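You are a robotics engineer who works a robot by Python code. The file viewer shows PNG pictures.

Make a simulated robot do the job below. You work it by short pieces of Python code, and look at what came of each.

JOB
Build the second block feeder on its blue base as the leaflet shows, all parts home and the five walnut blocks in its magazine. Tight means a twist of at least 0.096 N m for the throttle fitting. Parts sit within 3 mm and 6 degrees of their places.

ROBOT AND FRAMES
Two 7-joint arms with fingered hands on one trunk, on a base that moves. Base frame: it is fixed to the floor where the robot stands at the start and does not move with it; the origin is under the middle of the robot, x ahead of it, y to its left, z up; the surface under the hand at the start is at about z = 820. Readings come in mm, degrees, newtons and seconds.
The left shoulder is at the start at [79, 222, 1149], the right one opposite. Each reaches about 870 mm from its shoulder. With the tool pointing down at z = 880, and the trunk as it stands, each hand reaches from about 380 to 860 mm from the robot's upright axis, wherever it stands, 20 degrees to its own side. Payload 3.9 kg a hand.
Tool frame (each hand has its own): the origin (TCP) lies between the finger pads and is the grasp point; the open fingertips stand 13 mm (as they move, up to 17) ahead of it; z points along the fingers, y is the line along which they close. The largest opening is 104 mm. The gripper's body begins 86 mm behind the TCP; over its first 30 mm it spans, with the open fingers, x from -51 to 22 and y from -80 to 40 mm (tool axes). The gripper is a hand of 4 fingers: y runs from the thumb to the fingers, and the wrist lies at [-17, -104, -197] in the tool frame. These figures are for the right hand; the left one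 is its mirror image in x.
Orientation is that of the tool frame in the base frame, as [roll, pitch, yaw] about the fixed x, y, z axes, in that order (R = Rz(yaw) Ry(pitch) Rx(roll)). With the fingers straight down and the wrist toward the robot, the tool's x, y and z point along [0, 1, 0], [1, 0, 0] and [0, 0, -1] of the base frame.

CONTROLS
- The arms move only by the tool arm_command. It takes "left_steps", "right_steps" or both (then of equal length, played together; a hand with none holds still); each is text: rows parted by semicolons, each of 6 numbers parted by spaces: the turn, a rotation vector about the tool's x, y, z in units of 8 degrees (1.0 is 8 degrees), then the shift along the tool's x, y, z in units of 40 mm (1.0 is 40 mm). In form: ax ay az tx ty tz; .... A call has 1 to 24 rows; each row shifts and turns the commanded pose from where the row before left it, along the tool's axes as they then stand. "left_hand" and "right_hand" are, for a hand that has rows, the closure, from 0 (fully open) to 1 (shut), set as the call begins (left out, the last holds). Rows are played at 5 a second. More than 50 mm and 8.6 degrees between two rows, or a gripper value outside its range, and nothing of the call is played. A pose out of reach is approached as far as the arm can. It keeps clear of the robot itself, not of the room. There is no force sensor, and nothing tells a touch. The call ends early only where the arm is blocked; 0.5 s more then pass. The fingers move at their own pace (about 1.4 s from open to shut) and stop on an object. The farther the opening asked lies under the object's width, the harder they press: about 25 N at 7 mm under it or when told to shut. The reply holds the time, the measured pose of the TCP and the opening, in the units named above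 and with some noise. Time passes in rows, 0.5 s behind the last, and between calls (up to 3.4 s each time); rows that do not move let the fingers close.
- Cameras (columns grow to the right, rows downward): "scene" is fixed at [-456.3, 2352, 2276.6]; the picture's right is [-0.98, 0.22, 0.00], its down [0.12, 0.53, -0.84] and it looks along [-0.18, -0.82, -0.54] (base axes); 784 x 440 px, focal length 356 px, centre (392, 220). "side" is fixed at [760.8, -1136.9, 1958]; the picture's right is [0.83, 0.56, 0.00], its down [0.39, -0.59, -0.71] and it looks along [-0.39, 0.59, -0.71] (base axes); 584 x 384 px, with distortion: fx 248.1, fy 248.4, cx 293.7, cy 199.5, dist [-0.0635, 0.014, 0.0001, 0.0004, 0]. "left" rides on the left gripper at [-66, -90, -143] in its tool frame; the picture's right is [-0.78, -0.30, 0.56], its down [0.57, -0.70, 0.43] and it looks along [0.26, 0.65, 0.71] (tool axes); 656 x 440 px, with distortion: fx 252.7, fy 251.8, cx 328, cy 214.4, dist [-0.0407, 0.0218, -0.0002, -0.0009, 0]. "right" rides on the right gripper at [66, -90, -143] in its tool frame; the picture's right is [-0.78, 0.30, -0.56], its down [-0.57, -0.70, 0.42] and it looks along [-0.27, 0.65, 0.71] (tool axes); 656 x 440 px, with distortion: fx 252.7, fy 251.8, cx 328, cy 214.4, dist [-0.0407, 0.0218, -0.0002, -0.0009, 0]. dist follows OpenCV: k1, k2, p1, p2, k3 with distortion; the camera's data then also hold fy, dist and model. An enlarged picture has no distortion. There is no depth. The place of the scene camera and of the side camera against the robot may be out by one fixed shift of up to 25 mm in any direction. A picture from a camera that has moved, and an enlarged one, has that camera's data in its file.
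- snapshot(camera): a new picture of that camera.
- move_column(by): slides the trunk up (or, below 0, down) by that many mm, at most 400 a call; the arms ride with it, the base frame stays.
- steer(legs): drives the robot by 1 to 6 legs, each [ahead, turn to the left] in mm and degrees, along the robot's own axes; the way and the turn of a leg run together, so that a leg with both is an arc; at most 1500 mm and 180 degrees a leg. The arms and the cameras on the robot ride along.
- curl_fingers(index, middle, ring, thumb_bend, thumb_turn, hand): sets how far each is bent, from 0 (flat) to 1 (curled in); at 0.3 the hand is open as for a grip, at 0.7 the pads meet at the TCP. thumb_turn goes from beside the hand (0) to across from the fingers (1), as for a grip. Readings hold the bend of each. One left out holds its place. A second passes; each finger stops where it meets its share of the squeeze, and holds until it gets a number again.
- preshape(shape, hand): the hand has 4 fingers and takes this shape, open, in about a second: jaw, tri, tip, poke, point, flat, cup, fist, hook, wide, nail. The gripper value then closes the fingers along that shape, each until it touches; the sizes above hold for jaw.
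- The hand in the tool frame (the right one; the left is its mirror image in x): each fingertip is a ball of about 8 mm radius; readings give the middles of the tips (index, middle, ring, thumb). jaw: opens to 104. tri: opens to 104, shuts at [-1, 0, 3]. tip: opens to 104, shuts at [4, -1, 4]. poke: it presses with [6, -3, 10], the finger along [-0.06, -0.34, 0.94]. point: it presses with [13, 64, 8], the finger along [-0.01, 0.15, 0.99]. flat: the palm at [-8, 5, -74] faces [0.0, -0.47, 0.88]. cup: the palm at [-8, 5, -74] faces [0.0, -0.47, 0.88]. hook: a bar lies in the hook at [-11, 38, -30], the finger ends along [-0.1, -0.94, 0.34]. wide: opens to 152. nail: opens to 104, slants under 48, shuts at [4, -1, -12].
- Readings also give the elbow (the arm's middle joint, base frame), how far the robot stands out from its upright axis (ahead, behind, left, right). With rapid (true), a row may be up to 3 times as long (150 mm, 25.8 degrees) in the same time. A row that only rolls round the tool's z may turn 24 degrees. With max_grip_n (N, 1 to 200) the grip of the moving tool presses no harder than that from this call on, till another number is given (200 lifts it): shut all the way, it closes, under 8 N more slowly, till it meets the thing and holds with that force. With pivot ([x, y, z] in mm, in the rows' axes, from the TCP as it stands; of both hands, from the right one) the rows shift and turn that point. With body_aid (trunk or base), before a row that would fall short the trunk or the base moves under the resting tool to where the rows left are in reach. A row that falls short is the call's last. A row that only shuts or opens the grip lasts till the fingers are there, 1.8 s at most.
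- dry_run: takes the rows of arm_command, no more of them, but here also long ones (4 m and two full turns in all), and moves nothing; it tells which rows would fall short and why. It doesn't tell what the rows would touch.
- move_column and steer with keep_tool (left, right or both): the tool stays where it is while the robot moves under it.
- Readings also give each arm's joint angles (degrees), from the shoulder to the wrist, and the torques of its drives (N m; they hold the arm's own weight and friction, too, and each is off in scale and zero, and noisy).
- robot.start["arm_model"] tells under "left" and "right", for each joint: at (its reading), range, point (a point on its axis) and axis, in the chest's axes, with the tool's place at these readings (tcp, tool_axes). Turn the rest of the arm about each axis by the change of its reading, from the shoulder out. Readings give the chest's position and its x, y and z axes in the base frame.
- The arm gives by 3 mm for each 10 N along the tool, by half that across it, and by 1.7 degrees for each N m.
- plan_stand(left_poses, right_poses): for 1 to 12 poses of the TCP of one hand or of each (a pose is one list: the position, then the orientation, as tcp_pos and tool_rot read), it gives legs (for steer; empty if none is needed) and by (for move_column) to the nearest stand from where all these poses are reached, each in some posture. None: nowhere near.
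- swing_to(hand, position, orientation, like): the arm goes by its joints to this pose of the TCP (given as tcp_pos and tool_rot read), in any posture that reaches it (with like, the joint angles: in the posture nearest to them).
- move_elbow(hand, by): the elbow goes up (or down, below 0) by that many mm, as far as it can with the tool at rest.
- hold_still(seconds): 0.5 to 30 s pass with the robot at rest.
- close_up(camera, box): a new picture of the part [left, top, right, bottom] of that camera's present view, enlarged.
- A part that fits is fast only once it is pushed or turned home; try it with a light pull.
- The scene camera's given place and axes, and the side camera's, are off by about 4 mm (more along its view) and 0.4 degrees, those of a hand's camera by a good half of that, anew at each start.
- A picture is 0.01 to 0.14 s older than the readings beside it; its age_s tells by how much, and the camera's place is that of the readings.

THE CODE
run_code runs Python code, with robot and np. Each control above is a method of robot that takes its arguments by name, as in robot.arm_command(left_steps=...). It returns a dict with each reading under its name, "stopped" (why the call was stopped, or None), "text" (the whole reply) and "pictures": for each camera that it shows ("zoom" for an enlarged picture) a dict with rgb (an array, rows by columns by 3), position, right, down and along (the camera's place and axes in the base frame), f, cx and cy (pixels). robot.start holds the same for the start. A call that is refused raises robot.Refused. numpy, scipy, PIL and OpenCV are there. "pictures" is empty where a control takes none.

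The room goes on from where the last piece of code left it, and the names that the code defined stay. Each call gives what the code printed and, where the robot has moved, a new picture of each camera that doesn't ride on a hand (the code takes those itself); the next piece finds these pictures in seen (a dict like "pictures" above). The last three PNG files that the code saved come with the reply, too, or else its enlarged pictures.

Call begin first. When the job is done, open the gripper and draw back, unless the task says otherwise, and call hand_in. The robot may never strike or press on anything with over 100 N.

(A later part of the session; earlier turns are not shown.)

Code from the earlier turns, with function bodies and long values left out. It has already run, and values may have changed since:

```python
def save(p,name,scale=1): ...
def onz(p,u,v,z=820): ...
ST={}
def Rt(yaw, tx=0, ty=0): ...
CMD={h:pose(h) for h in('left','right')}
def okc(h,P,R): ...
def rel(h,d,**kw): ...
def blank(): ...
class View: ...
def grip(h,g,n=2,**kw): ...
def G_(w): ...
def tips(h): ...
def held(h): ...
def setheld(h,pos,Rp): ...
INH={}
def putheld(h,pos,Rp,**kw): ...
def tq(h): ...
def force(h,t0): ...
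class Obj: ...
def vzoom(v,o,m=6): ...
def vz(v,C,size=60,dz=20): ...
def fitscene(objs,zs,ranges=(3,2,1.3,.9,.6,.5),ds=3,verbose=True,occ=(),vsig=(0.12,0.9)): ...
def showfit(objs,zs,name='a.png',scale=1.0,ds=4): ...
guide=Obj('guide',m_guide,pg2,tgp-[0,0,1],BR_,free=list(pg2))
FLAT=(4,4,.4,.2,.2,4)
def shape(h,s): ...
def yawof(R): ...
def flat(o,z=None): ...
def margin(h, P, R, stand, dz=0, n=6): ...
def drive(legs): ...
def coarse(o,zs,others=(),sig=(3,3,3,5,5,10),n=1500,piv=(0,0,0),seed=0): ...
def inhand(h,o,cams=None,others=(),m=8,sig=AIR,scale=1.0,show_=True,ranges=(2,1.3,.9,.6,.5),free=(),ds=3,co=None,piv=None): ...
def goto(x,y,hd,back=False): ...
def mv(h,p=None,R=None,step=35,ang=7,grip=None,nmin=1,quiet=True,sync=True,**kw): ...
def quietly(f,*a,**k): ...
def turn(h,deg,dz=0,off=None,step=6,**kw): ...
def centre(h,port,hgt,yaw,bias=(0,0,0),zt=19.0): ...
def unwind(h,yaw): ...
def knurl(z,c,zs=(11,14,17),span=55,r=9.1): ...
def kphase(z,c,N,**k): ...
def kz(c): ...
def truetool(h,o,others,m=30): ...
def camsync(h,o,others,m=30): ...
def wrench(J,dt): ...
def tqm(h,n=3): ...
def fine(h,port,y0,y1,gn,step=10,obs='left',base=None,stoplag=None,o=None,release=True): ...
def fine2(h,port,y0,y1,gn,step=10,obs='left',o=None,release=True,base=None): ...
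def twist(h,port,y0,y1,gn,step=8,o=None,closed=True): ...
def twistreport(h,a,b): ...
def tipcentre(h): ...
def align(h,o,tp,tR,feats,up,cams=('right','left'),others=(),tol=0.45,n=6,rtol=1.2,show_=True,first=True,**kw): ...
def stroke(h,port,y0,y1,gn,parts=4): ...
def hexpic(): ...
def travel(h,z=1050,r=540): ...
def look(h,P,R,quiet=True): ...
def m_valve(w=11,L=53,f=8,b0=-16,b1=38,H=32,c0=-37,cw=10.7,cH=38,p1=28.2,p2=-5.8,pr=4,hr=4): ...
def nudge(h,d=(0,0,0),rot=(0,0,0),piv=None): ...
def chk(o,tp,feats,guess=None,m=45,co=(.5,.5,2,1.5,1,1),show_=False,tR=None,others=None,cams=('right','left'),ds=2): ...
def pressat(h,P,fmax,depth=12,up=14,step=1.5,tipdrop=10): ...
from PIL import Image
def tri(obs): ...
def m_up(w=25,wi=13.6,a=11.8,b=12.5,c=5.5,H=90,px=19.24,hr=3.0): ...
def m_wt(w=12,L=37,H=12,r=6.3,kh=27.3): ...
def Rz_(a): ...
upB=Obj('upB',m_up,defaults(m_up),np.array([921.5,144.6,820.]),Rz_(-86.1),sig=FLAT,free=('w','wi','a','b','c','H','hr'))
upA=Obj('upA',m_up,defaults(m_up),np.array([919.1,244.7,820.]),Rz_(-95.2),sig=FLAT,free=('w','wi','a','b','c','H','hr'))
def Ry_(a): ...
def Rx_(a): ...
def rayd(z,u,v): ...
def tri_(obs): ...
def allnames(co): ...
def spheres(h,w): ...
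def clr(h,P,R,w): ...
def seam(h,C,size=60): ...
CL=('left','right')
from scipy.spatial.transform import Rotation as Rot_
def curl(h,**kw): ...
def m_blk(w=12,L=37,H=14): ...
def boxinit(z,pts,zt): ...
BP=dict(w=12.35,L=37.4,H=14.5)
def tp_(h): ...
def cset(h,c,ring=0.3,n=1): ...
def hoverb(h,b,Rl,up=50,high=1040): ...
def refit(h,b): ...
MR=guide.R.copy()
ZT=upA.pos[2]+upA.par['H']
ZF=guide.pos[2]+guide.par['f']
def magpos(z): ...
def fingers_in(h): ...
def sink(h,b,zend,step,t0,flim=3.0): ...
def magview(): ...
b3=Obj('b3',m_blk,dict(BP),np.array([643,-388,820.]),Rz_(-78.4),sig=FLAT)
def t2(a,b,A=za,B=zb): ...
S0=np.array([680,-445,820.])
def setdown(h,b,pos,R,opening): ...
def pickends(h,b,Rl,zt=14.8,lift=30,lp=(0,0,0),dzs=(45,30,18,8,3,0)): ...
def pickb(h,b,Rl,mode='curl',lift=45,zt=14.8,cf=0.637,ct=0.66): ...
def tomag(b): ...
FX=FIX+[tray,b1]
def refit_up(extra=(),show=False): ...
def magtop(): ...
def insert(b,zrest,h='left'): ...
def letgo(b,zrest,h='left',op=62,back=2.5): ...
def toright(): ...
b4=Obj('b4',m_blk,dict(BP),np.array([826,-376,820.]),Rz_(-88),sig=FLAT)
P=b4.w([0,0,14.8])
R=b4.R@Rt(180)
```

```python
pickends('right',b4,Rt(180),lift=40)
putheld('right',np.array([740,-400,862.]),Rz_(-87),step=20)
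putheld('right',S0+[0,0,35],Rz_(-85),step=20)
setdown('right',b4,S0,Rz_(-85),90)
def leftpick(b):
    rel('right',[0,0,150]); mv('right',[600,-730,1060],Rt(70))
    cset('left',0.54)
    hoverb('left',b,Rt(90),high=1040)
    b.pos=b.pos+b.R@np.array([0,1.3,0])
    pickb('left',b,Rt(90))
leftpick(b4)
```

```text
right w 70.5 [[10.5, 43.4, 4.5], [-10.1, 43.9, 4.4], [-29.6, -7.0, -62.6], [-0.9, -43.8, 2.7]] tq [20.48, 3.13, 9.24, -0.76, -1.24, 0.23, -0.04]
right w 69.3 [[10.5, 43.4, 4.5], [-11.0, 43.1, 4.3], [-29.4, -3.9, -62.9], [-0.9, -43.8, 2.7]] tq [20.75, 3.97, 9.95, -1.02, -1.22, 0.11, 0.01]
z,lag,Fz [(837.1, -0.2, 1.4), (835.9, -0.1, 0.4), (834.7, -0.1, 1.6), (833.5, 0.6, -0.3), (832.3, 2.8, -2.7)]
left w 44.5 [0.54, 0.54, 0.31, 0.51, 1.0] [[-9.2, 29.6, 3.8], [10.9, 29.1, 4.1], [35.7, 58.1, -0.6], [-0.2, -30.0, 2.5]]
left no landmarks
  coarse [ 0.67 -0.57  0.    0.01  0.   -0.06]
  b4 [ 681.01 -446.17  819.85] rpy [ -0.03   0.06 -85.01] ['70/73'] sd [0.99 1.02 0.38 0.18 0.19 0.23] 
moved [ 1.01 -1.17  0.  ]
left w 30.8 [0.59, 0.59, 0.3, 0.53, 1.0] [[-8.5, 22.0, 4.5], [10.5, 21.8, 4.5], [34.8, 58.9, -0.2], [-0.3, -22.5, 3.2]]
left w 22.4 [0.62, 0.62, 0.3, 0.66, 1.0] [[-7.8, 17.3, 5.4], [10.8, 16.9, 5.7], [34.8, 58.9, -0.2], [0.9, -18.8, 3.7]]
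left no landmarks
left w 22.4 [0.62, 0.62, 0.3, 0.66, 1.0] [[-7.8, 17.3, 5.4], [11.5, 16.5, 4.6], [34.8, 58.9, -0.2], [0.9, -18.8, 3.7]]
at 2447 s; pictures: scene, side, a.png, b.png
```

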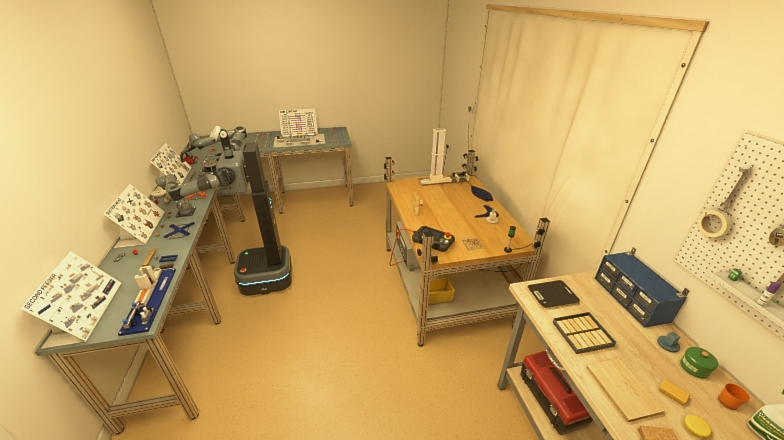

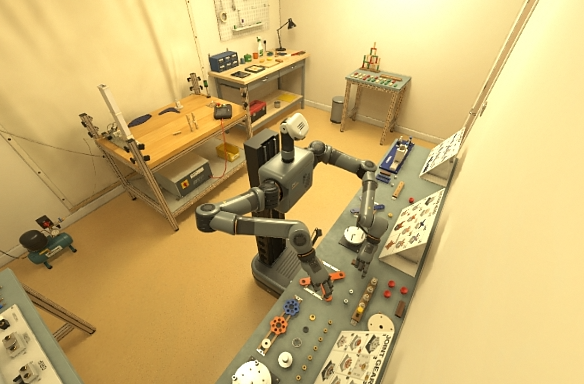

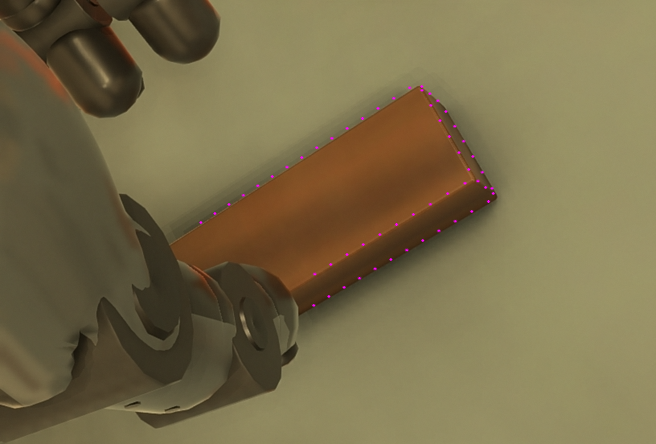

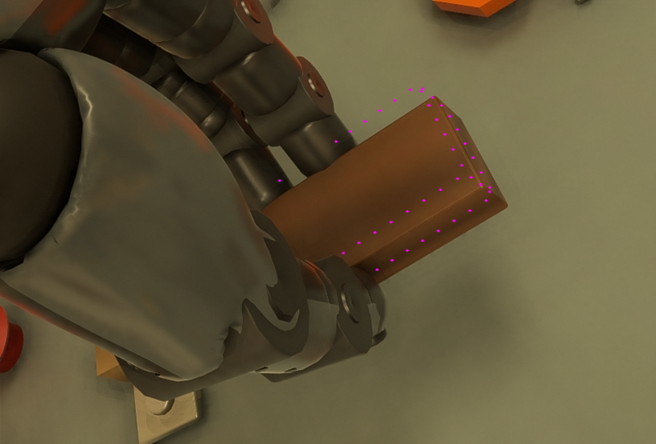

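```python
rel('left',[0,0,170]); travel('left',z=1060); travel('right',z=1060)
def tomag(b,back=120):
    drive([[-back,0]]); goto(10,600,0)
    mv('right',[510,330,1060],Rt(135)); mv('right',[500,330,975],Rt(135))
    putheld('left',magpos(ZT+70),MR)
    putheld('left',magpos(ZT+15),MR,step=20)
    quietly(inhand,'left',b,cams=CL,others=FX,m=35,co=(1.5,1.5,1.5,2.5,2.5,2.5),ds=2.5) if 0 else inhand('left',b,cams=CL,others=[upA,upB,guide],m=35,co=(1.5,1.5,1.5,2.5,2.5,2.5),ds=2.5)
    print(b.pos-magpos(ZT)); fingers_in('left')
tomag(b4)
refit_up([b4])
res=insert(b4,ZF+29); print(res, CMD['left'][0], (CMD['left'][0]+CMD['left'][1]@INH['left'][0])[2]-(ZF+29))
zs=[vz(View(h),held('left')[0]+[0,0,20],130) for h in CL]
Image.fromarray(np.hstack([z['rgb'] for z in zs])).resize((1968,666)).save('b.png')
```

```text
stand [  16.5 -333.     0.2] chest [11.5, -330.4, 1147.1] 0.18
stand [  14.1 -333.1   89.3] chest [13.8, -329.9, 1147.3] 89.46
stand [ 18.9 604.3  89.5] chest [19.9, 602.4, 1148.1] 89.82
stand [ 20.6 602.   -0.2] chest [19.7, 604.5, 1148.4] -0.42
  coarse [-1.15 -0.19 -0.66  1.4  -1.88 -0.79]
  b4 [569.51 570.34 966.21] rpy [ 1.22 -2.08 -1.38] ['63/63', '56/73'] sd [0.21 0.12 0.19 0.23 0.34 0.26] 
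  upA (fixed) ['152/203', '98/145']
  upB (fixed) ['66/117', '109/205']
  guide (fixed) ['137/179', '185/212']
[-0.15 -0.13 13.6 ]
INH [ 0.71 -0.8  15.7 ] [-2.05  1.36  1.  ]
tips in block [[16.9, -7.7, 11.5], [16.7, 11.1, 10.6], [59.6, 35.5, 12.9], [-17.6, 0.2, 12.6]]
left loc ['L0', 'L1'] [-0.03 -0.01  0.01  0.08 -0.29 -0.04] rms 0.01
right loc ['L0', 'L1'] [ 0.   -0.06 -0.04  0.63 -0.97  0.36] rms 0.05
upA [-0.45  0.36  0.18] [-0.03  0.06  0.3 ] top [ -0.67 -37.92  -1.09]
upB [-0.32 -0.21  0.78] [ 0.29 -0.08  0.36] top [-0.39 38.27 -0.67]
target [-0.53  0.17  0.  ]
 align 0 [[-0.5, -0.31, 4.77], [0.14, -0.31, 4.49]] rot [0.22 0.29 0.49] ['77/78', '71/89']
 align 1 [[-0.29, -0.76, 5.11], [0.16, -0.76, 4.87]] rot [0.18 0.35 0.34] ['78/80', '67/90']
 align 2 [[0.06, -0.64, 5.0], [0.18, -0.64, 4.63]] rot [0.29 0.3  0.09] ['78/78', '67/91']
 align 3 [[-0.22, 0.01, 4.5], [-0.19, 0.01, 4.29]] rot [0.16 0.21 0.02] ['81/81', '72/92']
[(957.0, [0.6, -0.1, -0.6]), (955.5, [0.7, -0.4, -0.6]), (954.0, [0.7, -0.3, -0.6]), (952.5, [0.6, -0.3, -0.6]), (951.0, [0.3, -0.1, -1.2]), (949.5, [1.1, -0.0, -1.0]), (948.0, [1.0, -0.4, -1.1]), (946.5, [0.5, -0.0, -0.3]), (945.0, [1.1, -0.5, -1.1])]
[(944.6, [-0.6, 0.1, 0.7]), (940.6, [-0.7, 0.1, 0.7]), (936.6, [-0.9, 0.4, 0.5]), (932.6, [-0.7, 0.2, 0.6]), (928.6, [-1.0, 0.6, 0.9])]
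[(924.6, [-0.4, -0.1, 0.2]), (920.6, [-0.4, -0.0, -0.1]), (916.6, [-0.8, 0.3, 0.7]), (912.6, [-0.3, -0.3, 0.1]), (908.6, [-0.6, 0.1, 0.5])]
[(904.6, [-0.1, -0.2, -0.3]), (900.6, [0.0, 0.4, 0.1]), (896.6, [-0.2, -0.2, 0.1]), (892.6, [0.2, -0.3, -0.2]), (888.6, [0.1, -0.4, -0.1])]
[(884.6, [-0.4, 0.1, -0.1])]
[(883.3, [0.2, -0.0, 0.2]), (881.8, [0.2, -0.0, -0.0]), (880.3, [-0.1, 0.2, 0.3]), (878.8, [-0.6, 0.9, 0.8]), (877.3, [-0.6, 0.4, 0.1]), (875.8, [0.9, -0.5, -3.5])]
touch [570.55 570.99 888.98] -1.0
left no landmarks
right loc ['L0', 'L1'] [ 0.   -0.06 -0.04  0.58 -0.92  0.3 ] rms 0.04
at 2494 s; pictures: scene, side, a.png, b.png
```

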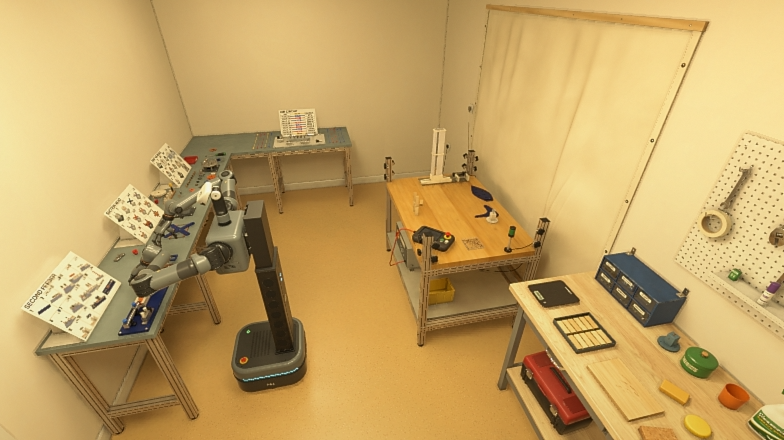

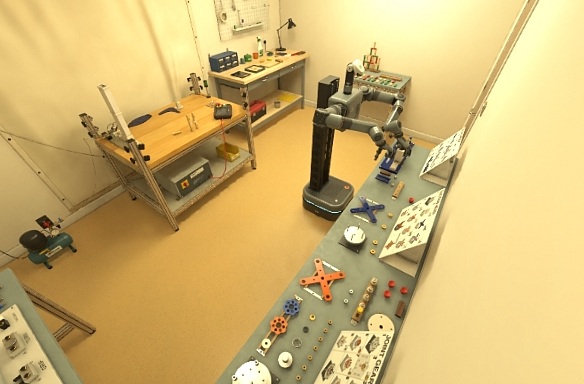

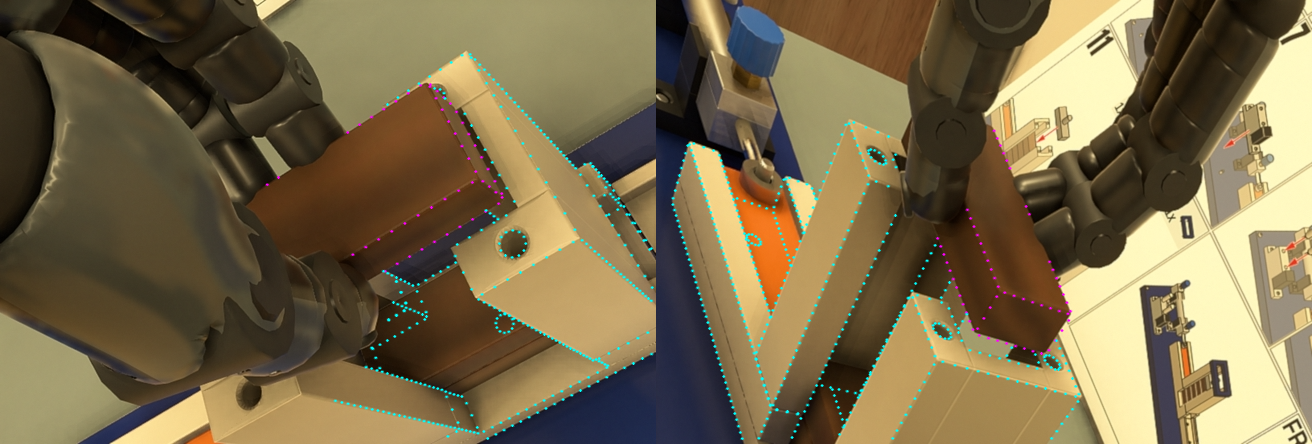

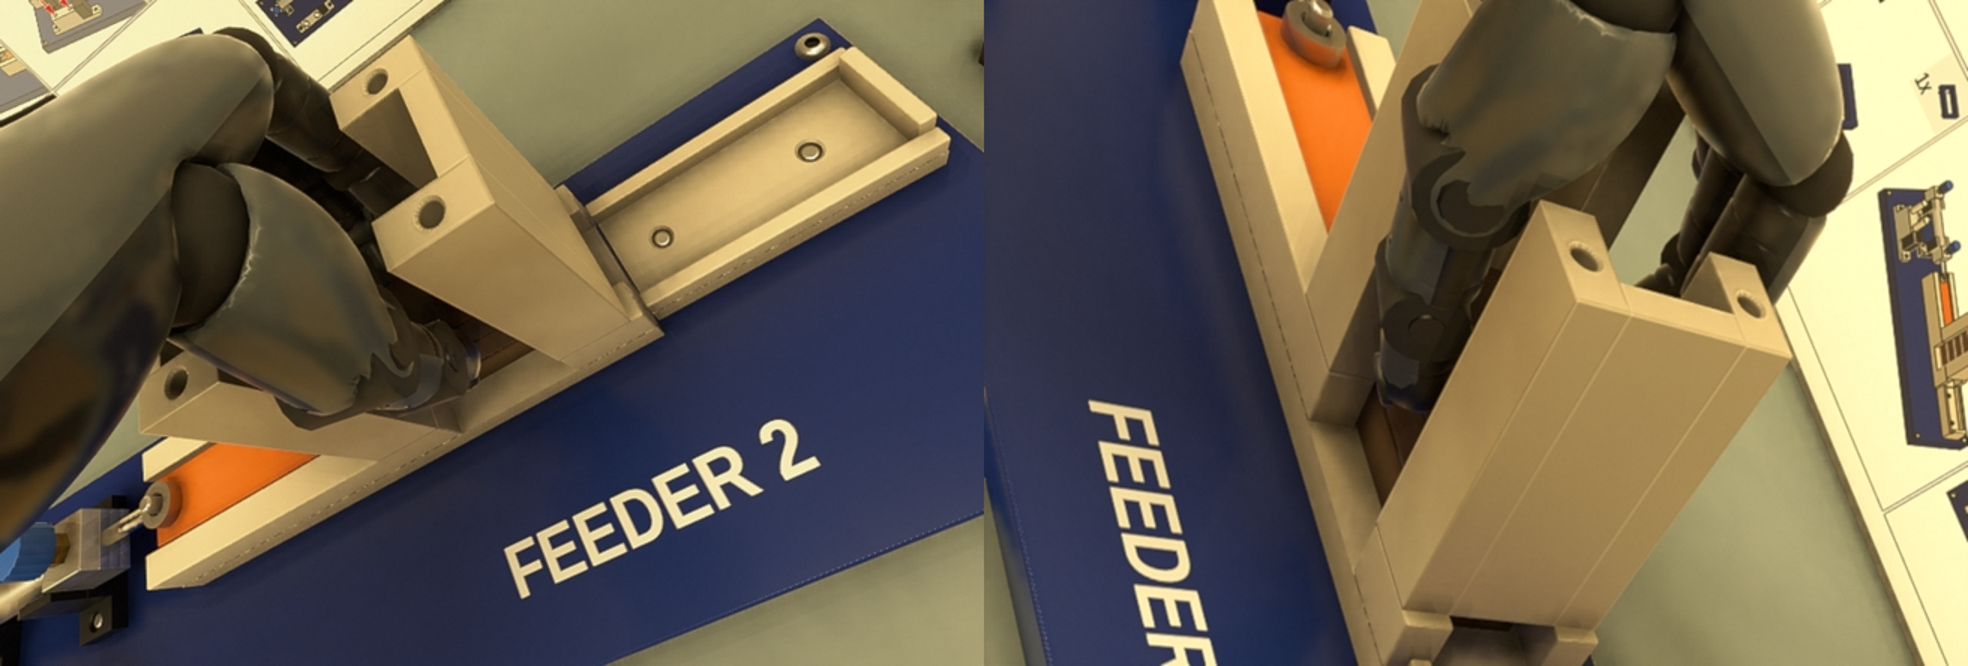

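```python
letgo(b4,ZF+29,back=1.0)
rel('left',[0,0,40]); travel('left',z=1060); rel('right',[0,0,70]); travel('right',z=1060)
goto(0,-480,0); drive([[140,0]])
b5=Obj('b5',m_blk,dict(BP),np.array([926,-526,820.]),Rz_(0),sig=FLAT)
RV=[]
for P,R in (([820,-600,980],Rt(90)),([800,-470,990],Rt(60))):
    c=clr('right',P,R,92); ok=okc('right',P,R); print(ok,c)
blank()
```

```text
left w 30.9 [[-8.9, 24.6, 5.0], [10.8, 25.9, 3.6], [34.6, 59.5, -0.5], [1.8, -27.8, 3.8]] tq [16.33, 2.54, 8.84, 0.74, -1.48, 0.0, 0.21]
left loc ['L0', 'L1'] [ 0.03 -0.    0.02 -0.04  0.12  1.23] rms 0.05
right loc ['L0', 'L1'] [ 0.07  0.01  0.02 -0.33 -0.79  0.68] rms 0.09
b4 err [-0.14 -0.22  0.47] [ 0.09 -0.39  0.15]
stand [ 22.9 604.1 -91.6] chest [20.3, 603.5, 1148.6] -91.64
stand [ -19.3 -482.5  -92. ] chest [-15.2, -479.0, 1149.4] -92.1
stand [ -20.3 -478.1    0.2] chest [-15.0, -481.1, 1148.0] 0.22
stand [ 125.7 -480.6   -0. ] chest [122.2, -478.8, 1148.6] 0.2
True {'wall': (64, 5), 'S': (239, 24), 'L': (996, 24), 'bench': (145, 3)}
True {'wall': (86, 5), 'S': (129, 2), 'L': (829, 24), 'bench': (155, 3)}
at 2524 s; pictures: scene, side, a.png, x.png
```

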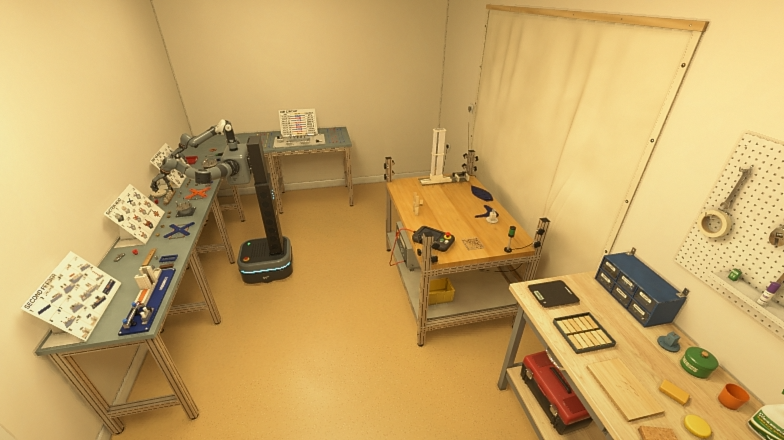

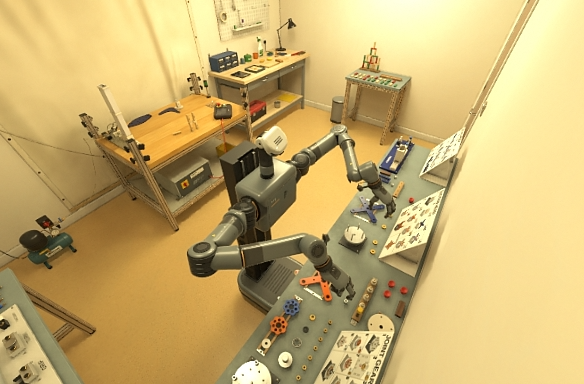

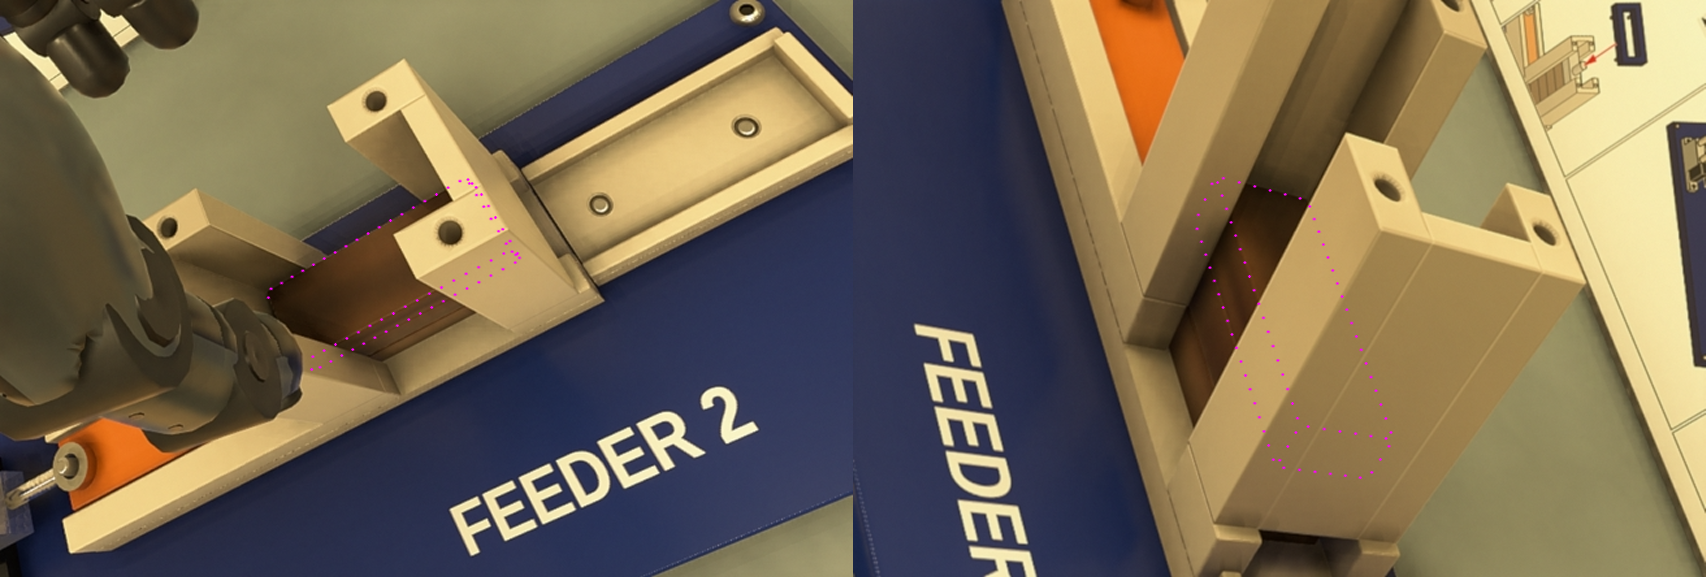

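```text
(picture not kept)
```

```python
RV=[];RZ=[]
mv('right',[680,-560,1040],Rt(90))
for P,R in (([790,-470,985],Rt(70)),([820,-600,975],Rt(100))):
    mv('right',P,R); robot.hold_still(seconds=0.5)
    RV.append(robot.snapshot(camera='right')['pictures']['right'])
    RZ.append(vz(View('right'),np.array([910,-530,830.]),200))
im=np.vstack([np.hstack([z['rgb'] for z in RV]),np.hstack([z['rgb'][:440] for z in RZ])]); Image.fromarray(im).resize((im.shape[1]*3//2,im.shape[0]*3//2),Image.LANCZOS).save('a.png')
```

```text
right no landmarks
right no landmarks
at 2529 s; pictures: scene, side, a.png
```

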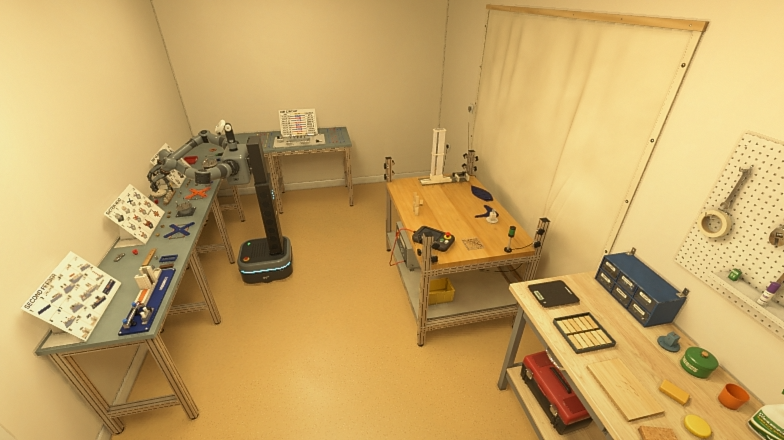

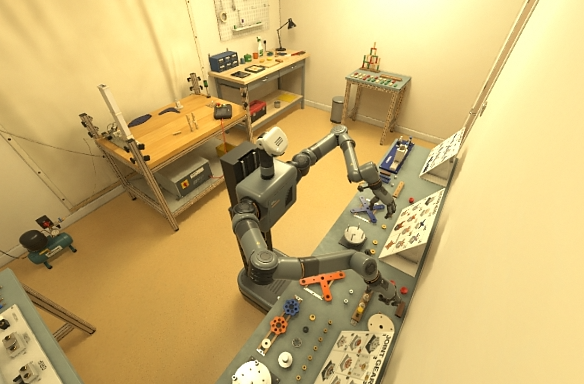

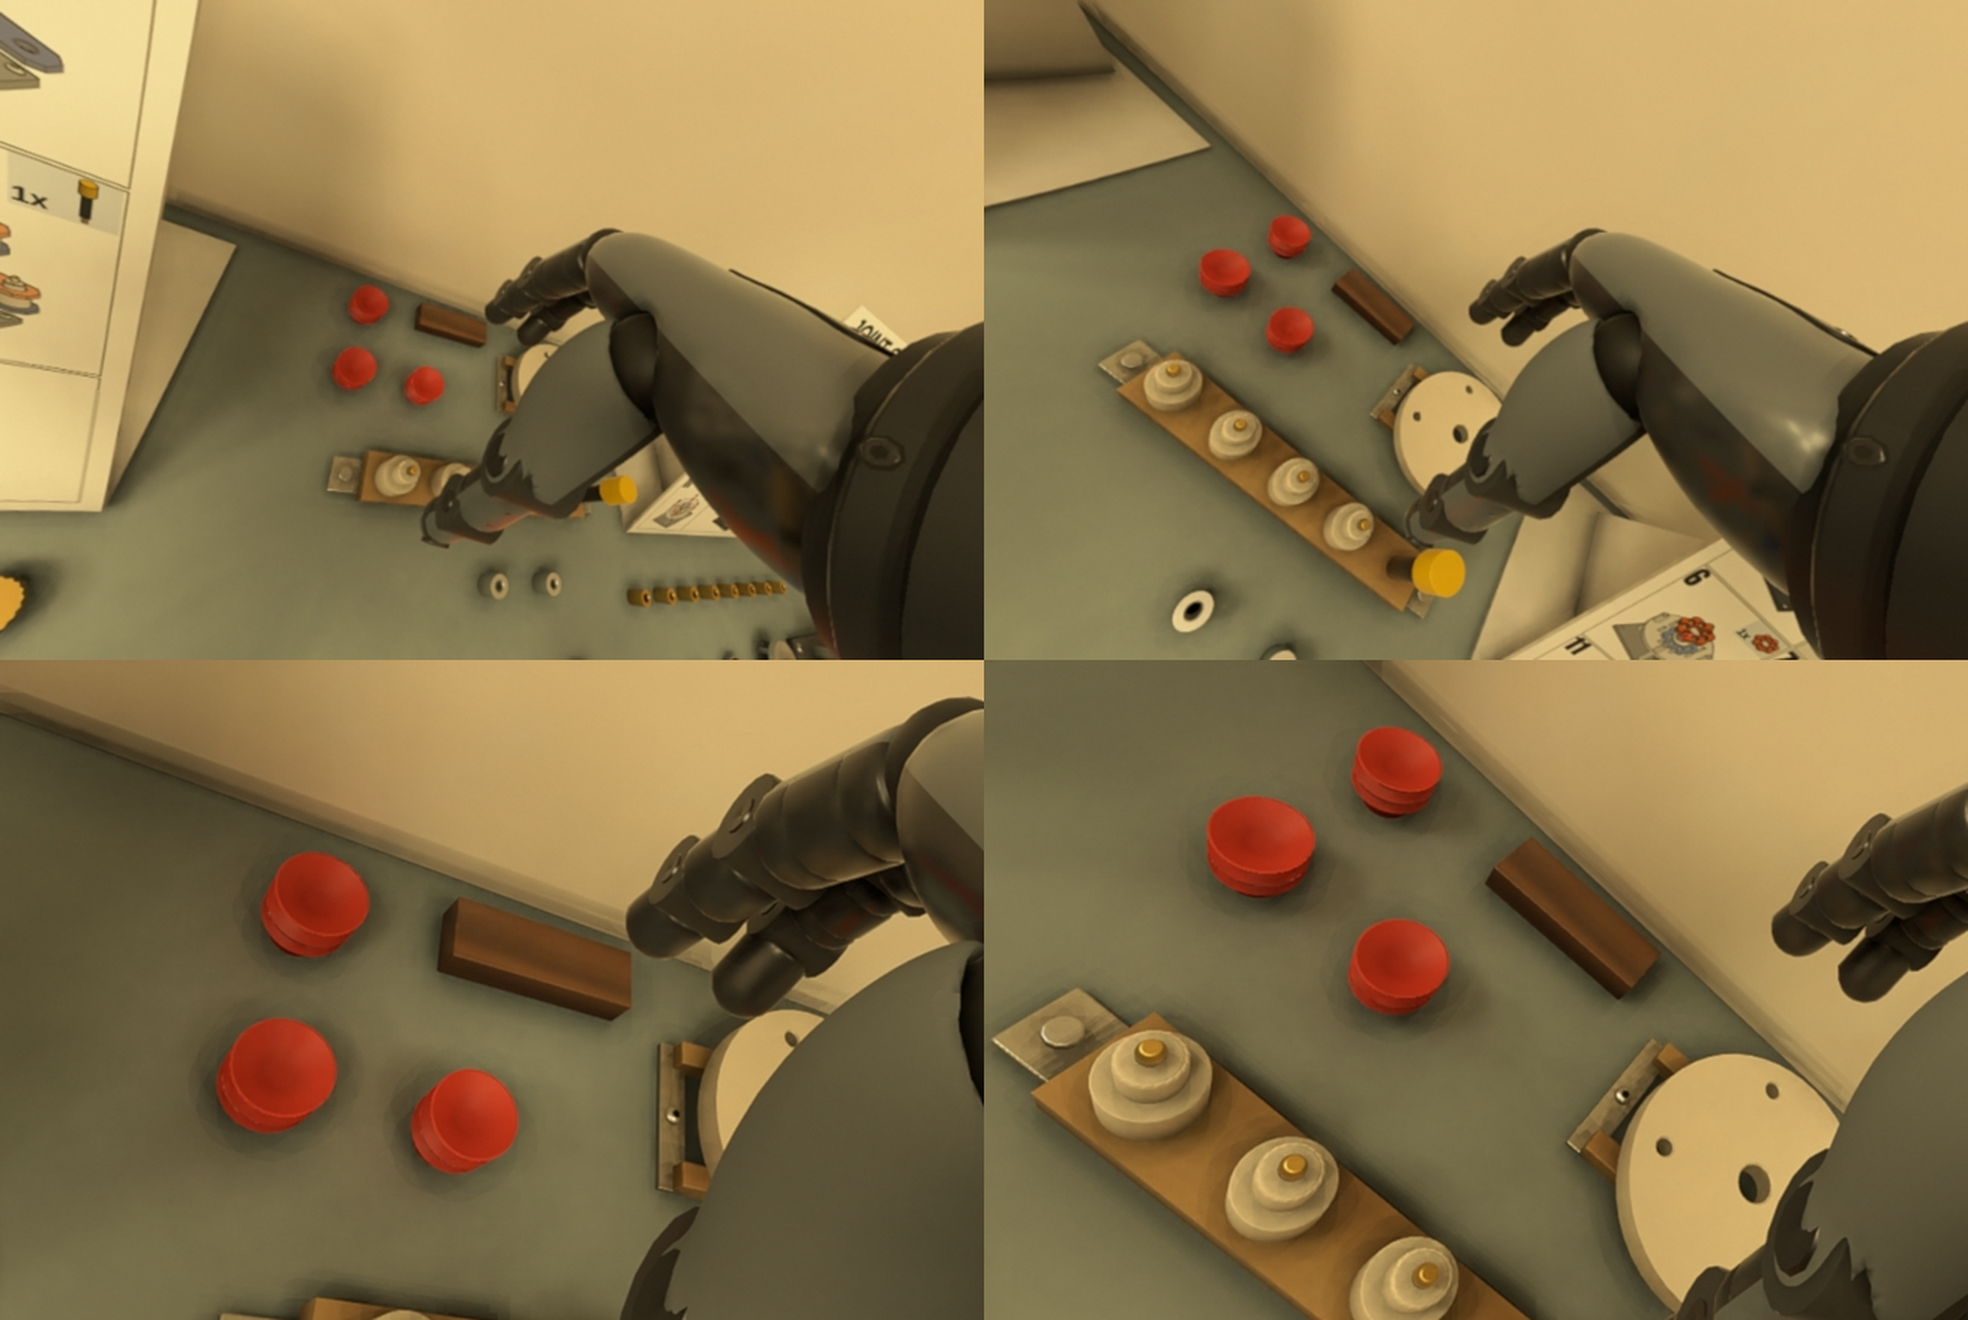

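```python
def tz(a,b): 
    P,e=tri_([(RZ[0],a[0]/1.5,a[1]/1.5-440),(RZ[1],(b[0]-984)/1.5,b[1]/1.5-440)]); return P.round(1).tolist(),e
def tv(a,b): 
    P,e=tri_([(RV[0],a[0]/1.5,a[1]/1.5),(RV[1],(b[0]-984)/1.5,b[1]/1.5)]); return P.round(1).tolist(),e
b5.sig=FLAT; coarse(b5,RZ,sig=(3,3,.1,.1,.1,2)); fitscene([b5],RZ); flat(b5,820); showfit([b5],RZ,'a.png')
print('cups',tz((321,893),(1399,763)),tz((283,1066),(1262,837)),tz((470,1113),(1400,960)))
print('disc hole',tz((792,1040),(1772,1090)),'plate',tz((659,1043),(1654,1040)),tz((657,1188),(1567,1141)),'wood',tz((682,1044),(1667,1046)))
print('yellow',tv((622,490),(1442,573)),'leafJ corner',tv((627,531),(1473,660)))
print('wall foot',[onz(RZ[0],u/1.5,v/1.5-440,820).round(1) for u,v in ((0,712),(300,818),(560,914))],[onz(RZ[1],(u-984)/1.5,v/1.5-440,820).round(1) for u,v in ((1367,662),(1600,887),(1760,1045))])
print('disc',[onz(RZ[1],(u-984)/1.5,v/1.5-440,842).round(1) for u,v in ((1753,1182),(1630,1170),(1680,1068),(1735,1054),(1800,1080))])
```

```text
coarse [ 0.1   1.51  0.01 -0.01 -0.    0.95]
  b5 [ 926.36 -524.67  820.  ] rpy [-0.02 -0.24  1.37] ['84/100', '71/96'] sd [0.81 0.81 0.36 0.18 0.17 0.19] 
cups ([911.7, -436.7, 847.0], [0.07, 0.07]) ([851.5, -436.2, 847.9], [0.18, 0.18]) ([851.2, -495.5, 846.8], [0.1, 0.1])
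disc hole ([917.6, -636.3, 845.2], [0.88, 0.88]) plate ([911.5, -585.5, 821.4], [0.91, 0.91]) ([850.5, -583.4, 823.3], [0.89, 0.89]) wood ([908.6, -590.4, 830.2], [0.48, 0.48])
yellow ([771.6, -663.0, 900.7], [0.65, 0.65]) leafJ corner ([749.8, -743.5, 837.8], [7.19, 7.19])
wall foot [array([ 955.9, -335.7,  820. ]), array([ 956.7, -430.1,  820. ]), array([ 955.6, -536.9,  820. ])] [array([ 958.7, -380.4,  820. ]), array([ 955.6, -520.9,  820. ]), array([ 951.6, -627.7,  820. ])]
disc [array([ 881. , -651.1,  842. ]), array([ 850.6, -606.4,  842. ]), array([ 897.8, -598.6,  842. ]), array([ 921.8, -614.5,  842. ]), array([ 935.6, -646.5,  842. ])]
at 2529 s; pictures: a.png
```

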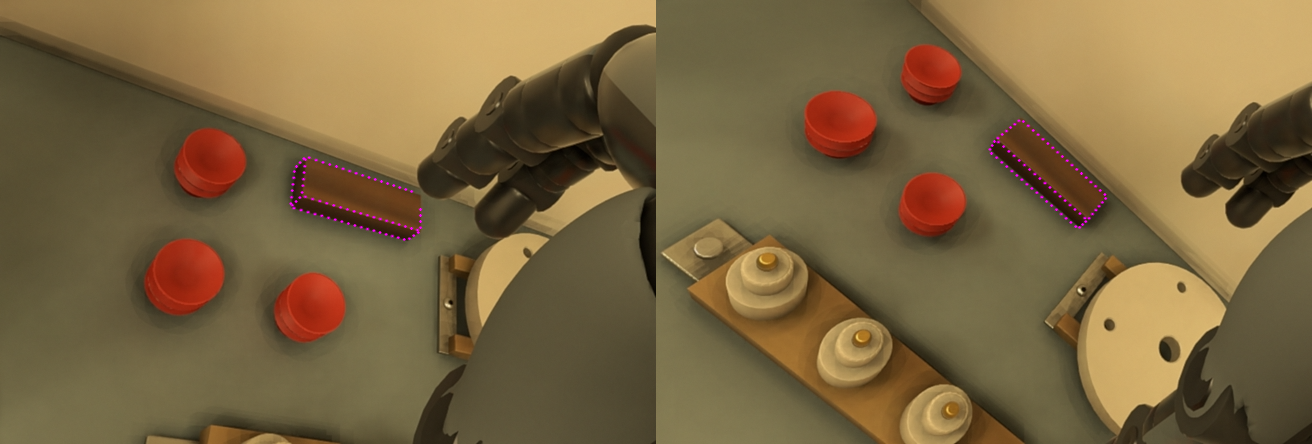

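```python
mv('right',[800,-560,1000],Rt(120))
shape('right','tip'); grip('right',G_(72),4); tips('right'); T75=np.array(ST['right_fingertips'])
grip('right',G_(88),3); tips('right')
pin=(T75[0]+T75[3])/2; ax=T75[0]-T75[3]; print('pinch',pin,'axis',ax/np.linalg.norm(ax))
skew=np.degrees(np.arctan2(ax[0],ax[1])); print(skew)
R5=b5.R@Rt(270)@Ry_(-30)@Rz_(skew)
print('axis world',R5@ax/np.linalg.norm(ax))
P5=b5.w([-1,0,10.3])-R5@pin
print(P5,okc('right',P5,R5),margin('right',P5,R5,(124,-479,0)),clr('right',P5,R5,88))
blank()
```

```text
right w 70.7 [[11.1, 43.1, 3.9], [-11.0, -2.6, -45.5], [-30.0, -7.4, -53.4], [0.8, -45.0, 2.9]] tq [19.29, 2.96, 10.56, -1.37, -1.15, 0.83, 0.04]
right w 86.0 [[10.8, 49.7, 4.3], [-11.0, -2.6, -45.5], [-30.0, -7.4, -53.4], [-0.4, -52.6, 2.9]] tq [19.56, 2.97, 10.58, -1.3, -1.21, 0.87, -0.01]
pinch [ 5.95 -0.95  3.4 ] axis [0.12 0.99 0.01]
6.668326337864804
axis world [-1.   -0.02 -0.01]
[ 925.02 -521.19  836.25] False None {'wall': (-121, 25), 'S': (185, 13), 'L': (975, 1), 'bench': (0, 3)}
at 2534 s; pictures: scene, side, x.png
```

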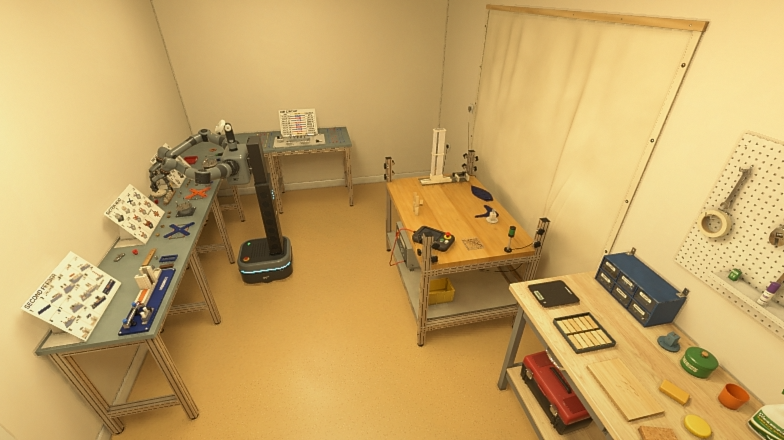

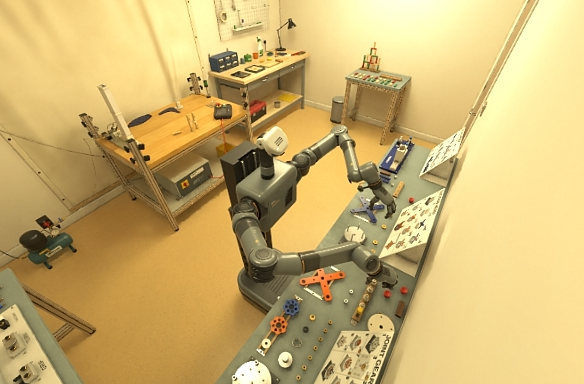

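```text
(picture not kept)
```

```python
RT5=Rt(180)@Ry_(-30)@Rz_(skew)
R5=b5.R@RT5
print('axis world',R5@ax/np.linalg.norm(ax))
P5=b5.w([-1,0,10.3])-R5@pin
ok=okc('right',P5,R5); print(P5,ok,margin('right',P5,R5,(124,-479,0)),clr('right',P5,R5,88))
for q,r_ in (((-11,-2.6,-45.5),9),((-30,-7,-53),9),((-14,22,-32),11),((-35,20,-38),11),((-38,38,-66),13)): print(q,P5+R5@np.array(q),r_)
if ok:
    mv('right',[840,-525,960],R5)
    mv('right',P5+[-10,0,55],R5,step=20)
    mv('right',P5+[0,0,42],R5,step=10)
    refit('right',b5)
    save(robot.close_up(camera='side',box=[355,265,435,325])['pictures']['zoom'],'b.png',1.3)
```

```text
axis world [-0.02  1.   -0.01]
[ 928.86 -524.36  836.25] True None {'wall': (7, 1), 'S': (151, 7), 'L': (929, 7), 'bench': (0, 3)}
(-11, -2.6, -45.5) [ 915.41 -528.54  880.97] 9
(-30, -7, -53) [ 927.71 -534.83  896.65] 9
(-14, 22, -32) [ 926.63 -504.18  872.2 ] 11
(-35, 20, -38) [ 941.6  -508.25  887.71] 11
(-38, 38, -66) [ 931.57 -490.96  914.49] 13
right no landmarks
  coarse [-2.4  -0.76 -0.01  0.   -0.01 -0.37]
refit moved [-2.19 -0.6   0.  ]
at 2539 s; pictures: scene, side, a.png, b.png
```

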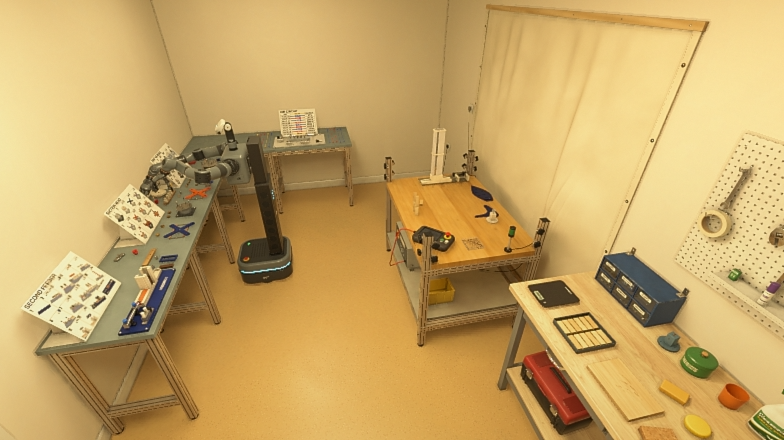

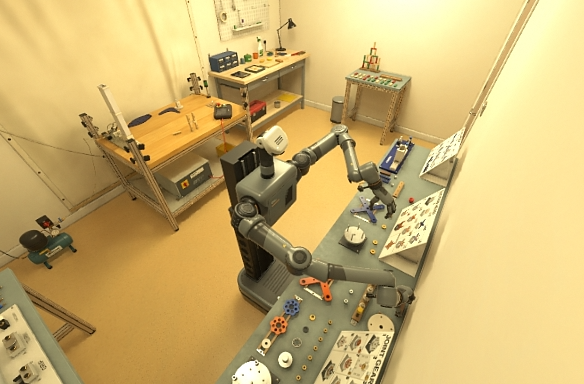

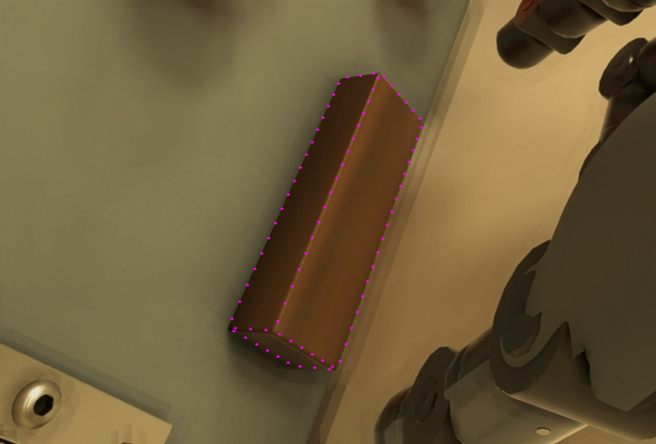

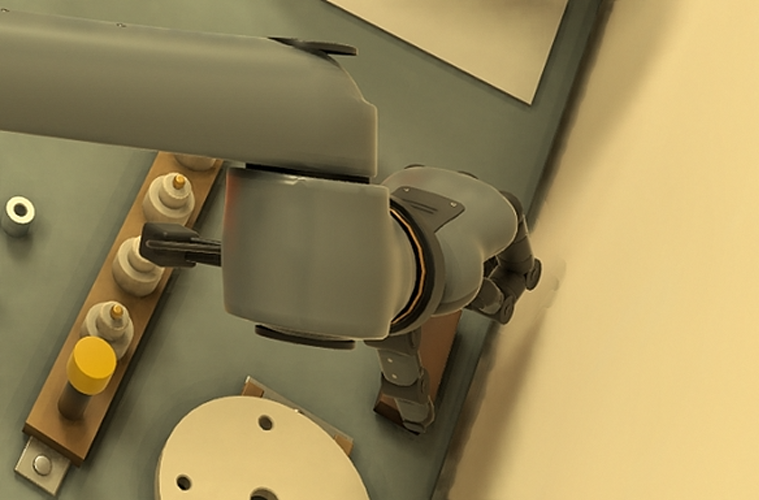

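```python
R5=b5.R@RT5; P5=b5.w([-0.5,0,10.3])-R5@pin
for i,dz in enumerate((38,28,18,9,3,0)):
    t0=tq('right'); mv('right',P5+[0,0,dz],R5,step=8); F=force('right',t0); print(dz,F)
    assert i==0 or np.linalg.norm(F)<4.5
za=robot.snapshot(camera='right')['pictures']['right']
grip('right',G_(79),2); grip('right',G_(66),4); tips('right')
setheld('right',b5.pos,b5.R)
rel('right',[0,0,10],step=5); rel('right',[-2,0,35],step=12); tips('right')
b5.pos,b5.R=held('right')
z=vzoom(View('right'),b5,25); showfit([b5],[z],'b.png'); save(za,'a.png',1.5)
```

```text
38 [-1.01  0.48  0.65]
28 [-0.86 -0.6   1.39]
18 [ 0.96  0.06 -1.16]
9 [-0.04  0.57 -0.82]
3 [ 0.26  0.19 -0.86]
0 [ 0.63  0.49 -0.29]
right w 72.2 [[10.8, 41.9, 4.9], [-11.0, -3.0, -56.8], [-30.2, -3.8, -64.1], [-1.1, -43.4, 2.9]] tq [23.4, 3.39, 4.8, 1.43, -0.23, 0.85, -0.08]
right w 70.8 [[11.1, 40.6, 4.5], [-11.0, -3.0, -56.8], [-30.2, -3.8, -64.1], [0.9, -42.8, 2.2]] tq [22.82, 3.93, 6.88, 1.01, -0.57, 1.15, -0.04]
right no landmarks
at 2549 s; pictures: scene, side, b.png, a.png
```

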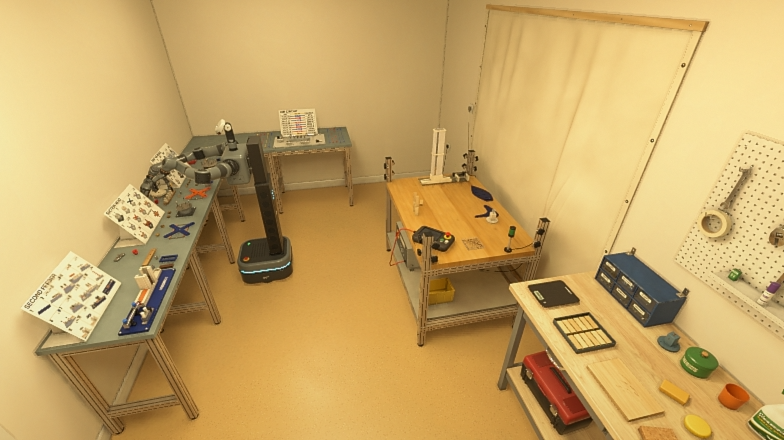

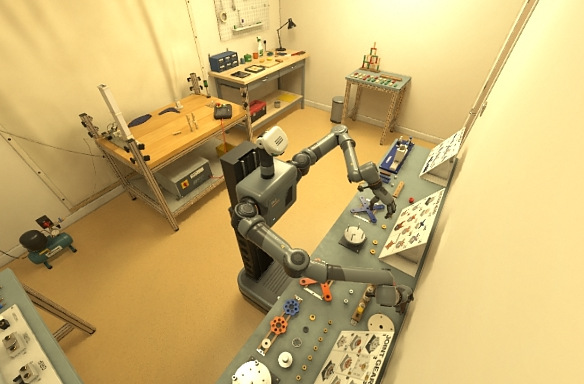

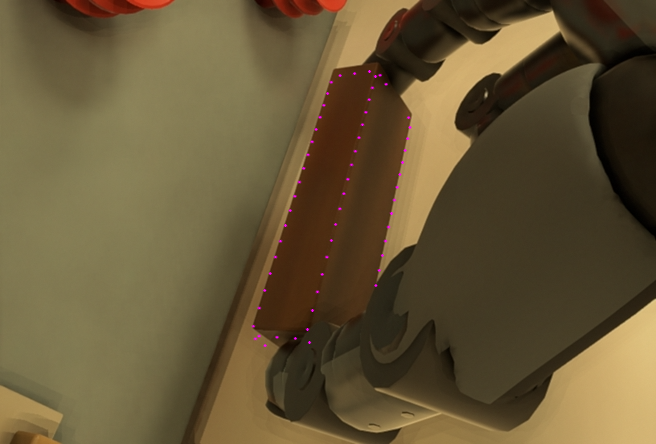

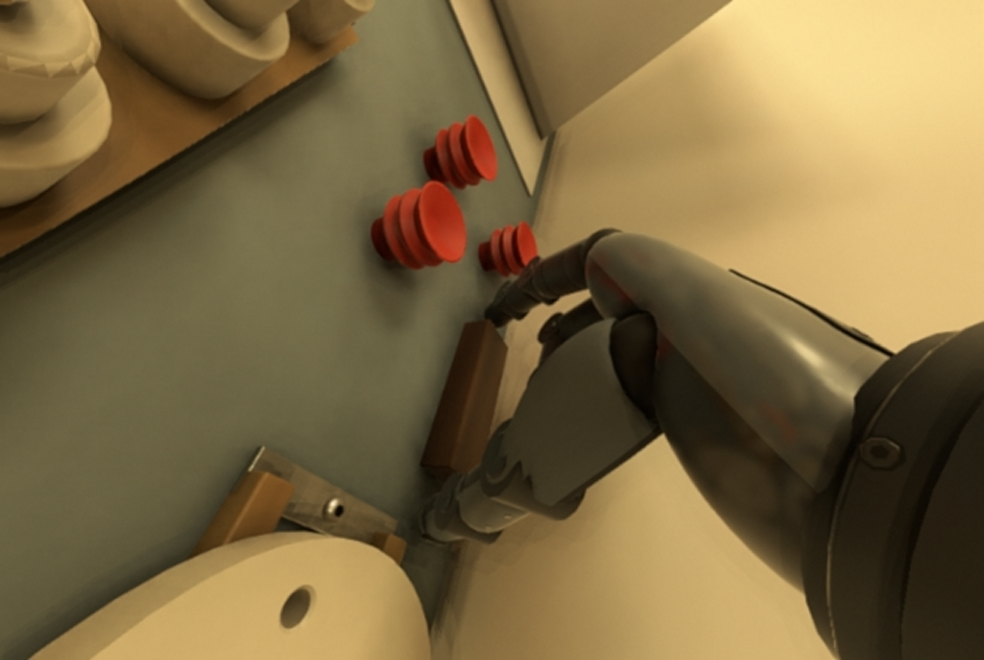

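```python
rel('right',[-10,0,50],step=15)
Rs=b5.R.copy()
Rtool=CMD['right'][1]; Ptool=S0-Rtool@INH['right'][0]
print(okc('right',Ptool+[0,0,95],Rtool),okc('right',Ptool,Rtool),okc.t[:100])
putheld('right',S0+[0,0,95],Rs,step=25)
putheld('right',S0+[0,0,25],Rs,step=20)
inhand('right',b5,cams=('right',),m=25,co=(1,1,1,1,3,1))
setdown('right',b5,S0,Rs,88)
refit('right',b5); print(b5.pos,b5.R[:,1])
```

```text
True True every row is in reach
right fingertips at the last pose, as now bent (base frame): [[679.0, -404.0, 
  coarse [-0.9   1.11  0.67 -0.77  1.25  0.68]
  b5 [ 677.61 -444.65  846.45] rpy [-1.07  1.2   1.1 ] ['77/81'] sd [1.03 0.99 0.98 0.43 0.33 0.57] 
z,lag,Fz [(838.3, -0.4, 0.0), (837.1, 0.2, -0.3), (835.9, -0.2, 0.9), (834.7, 0.7, -2.0), (833.5, 1.2, -3.2)]
right no landmarks
  coarse [ 1.31 -1.5  -0.02 -0.03  0.    0.98]
refit moved [ 2.69 -0.97  0.  ] 
[ 682.69 -445.97  820.  ] [-0.04  1.    0.  ]
at 2563 s; pictures: scene, side, a.png
```

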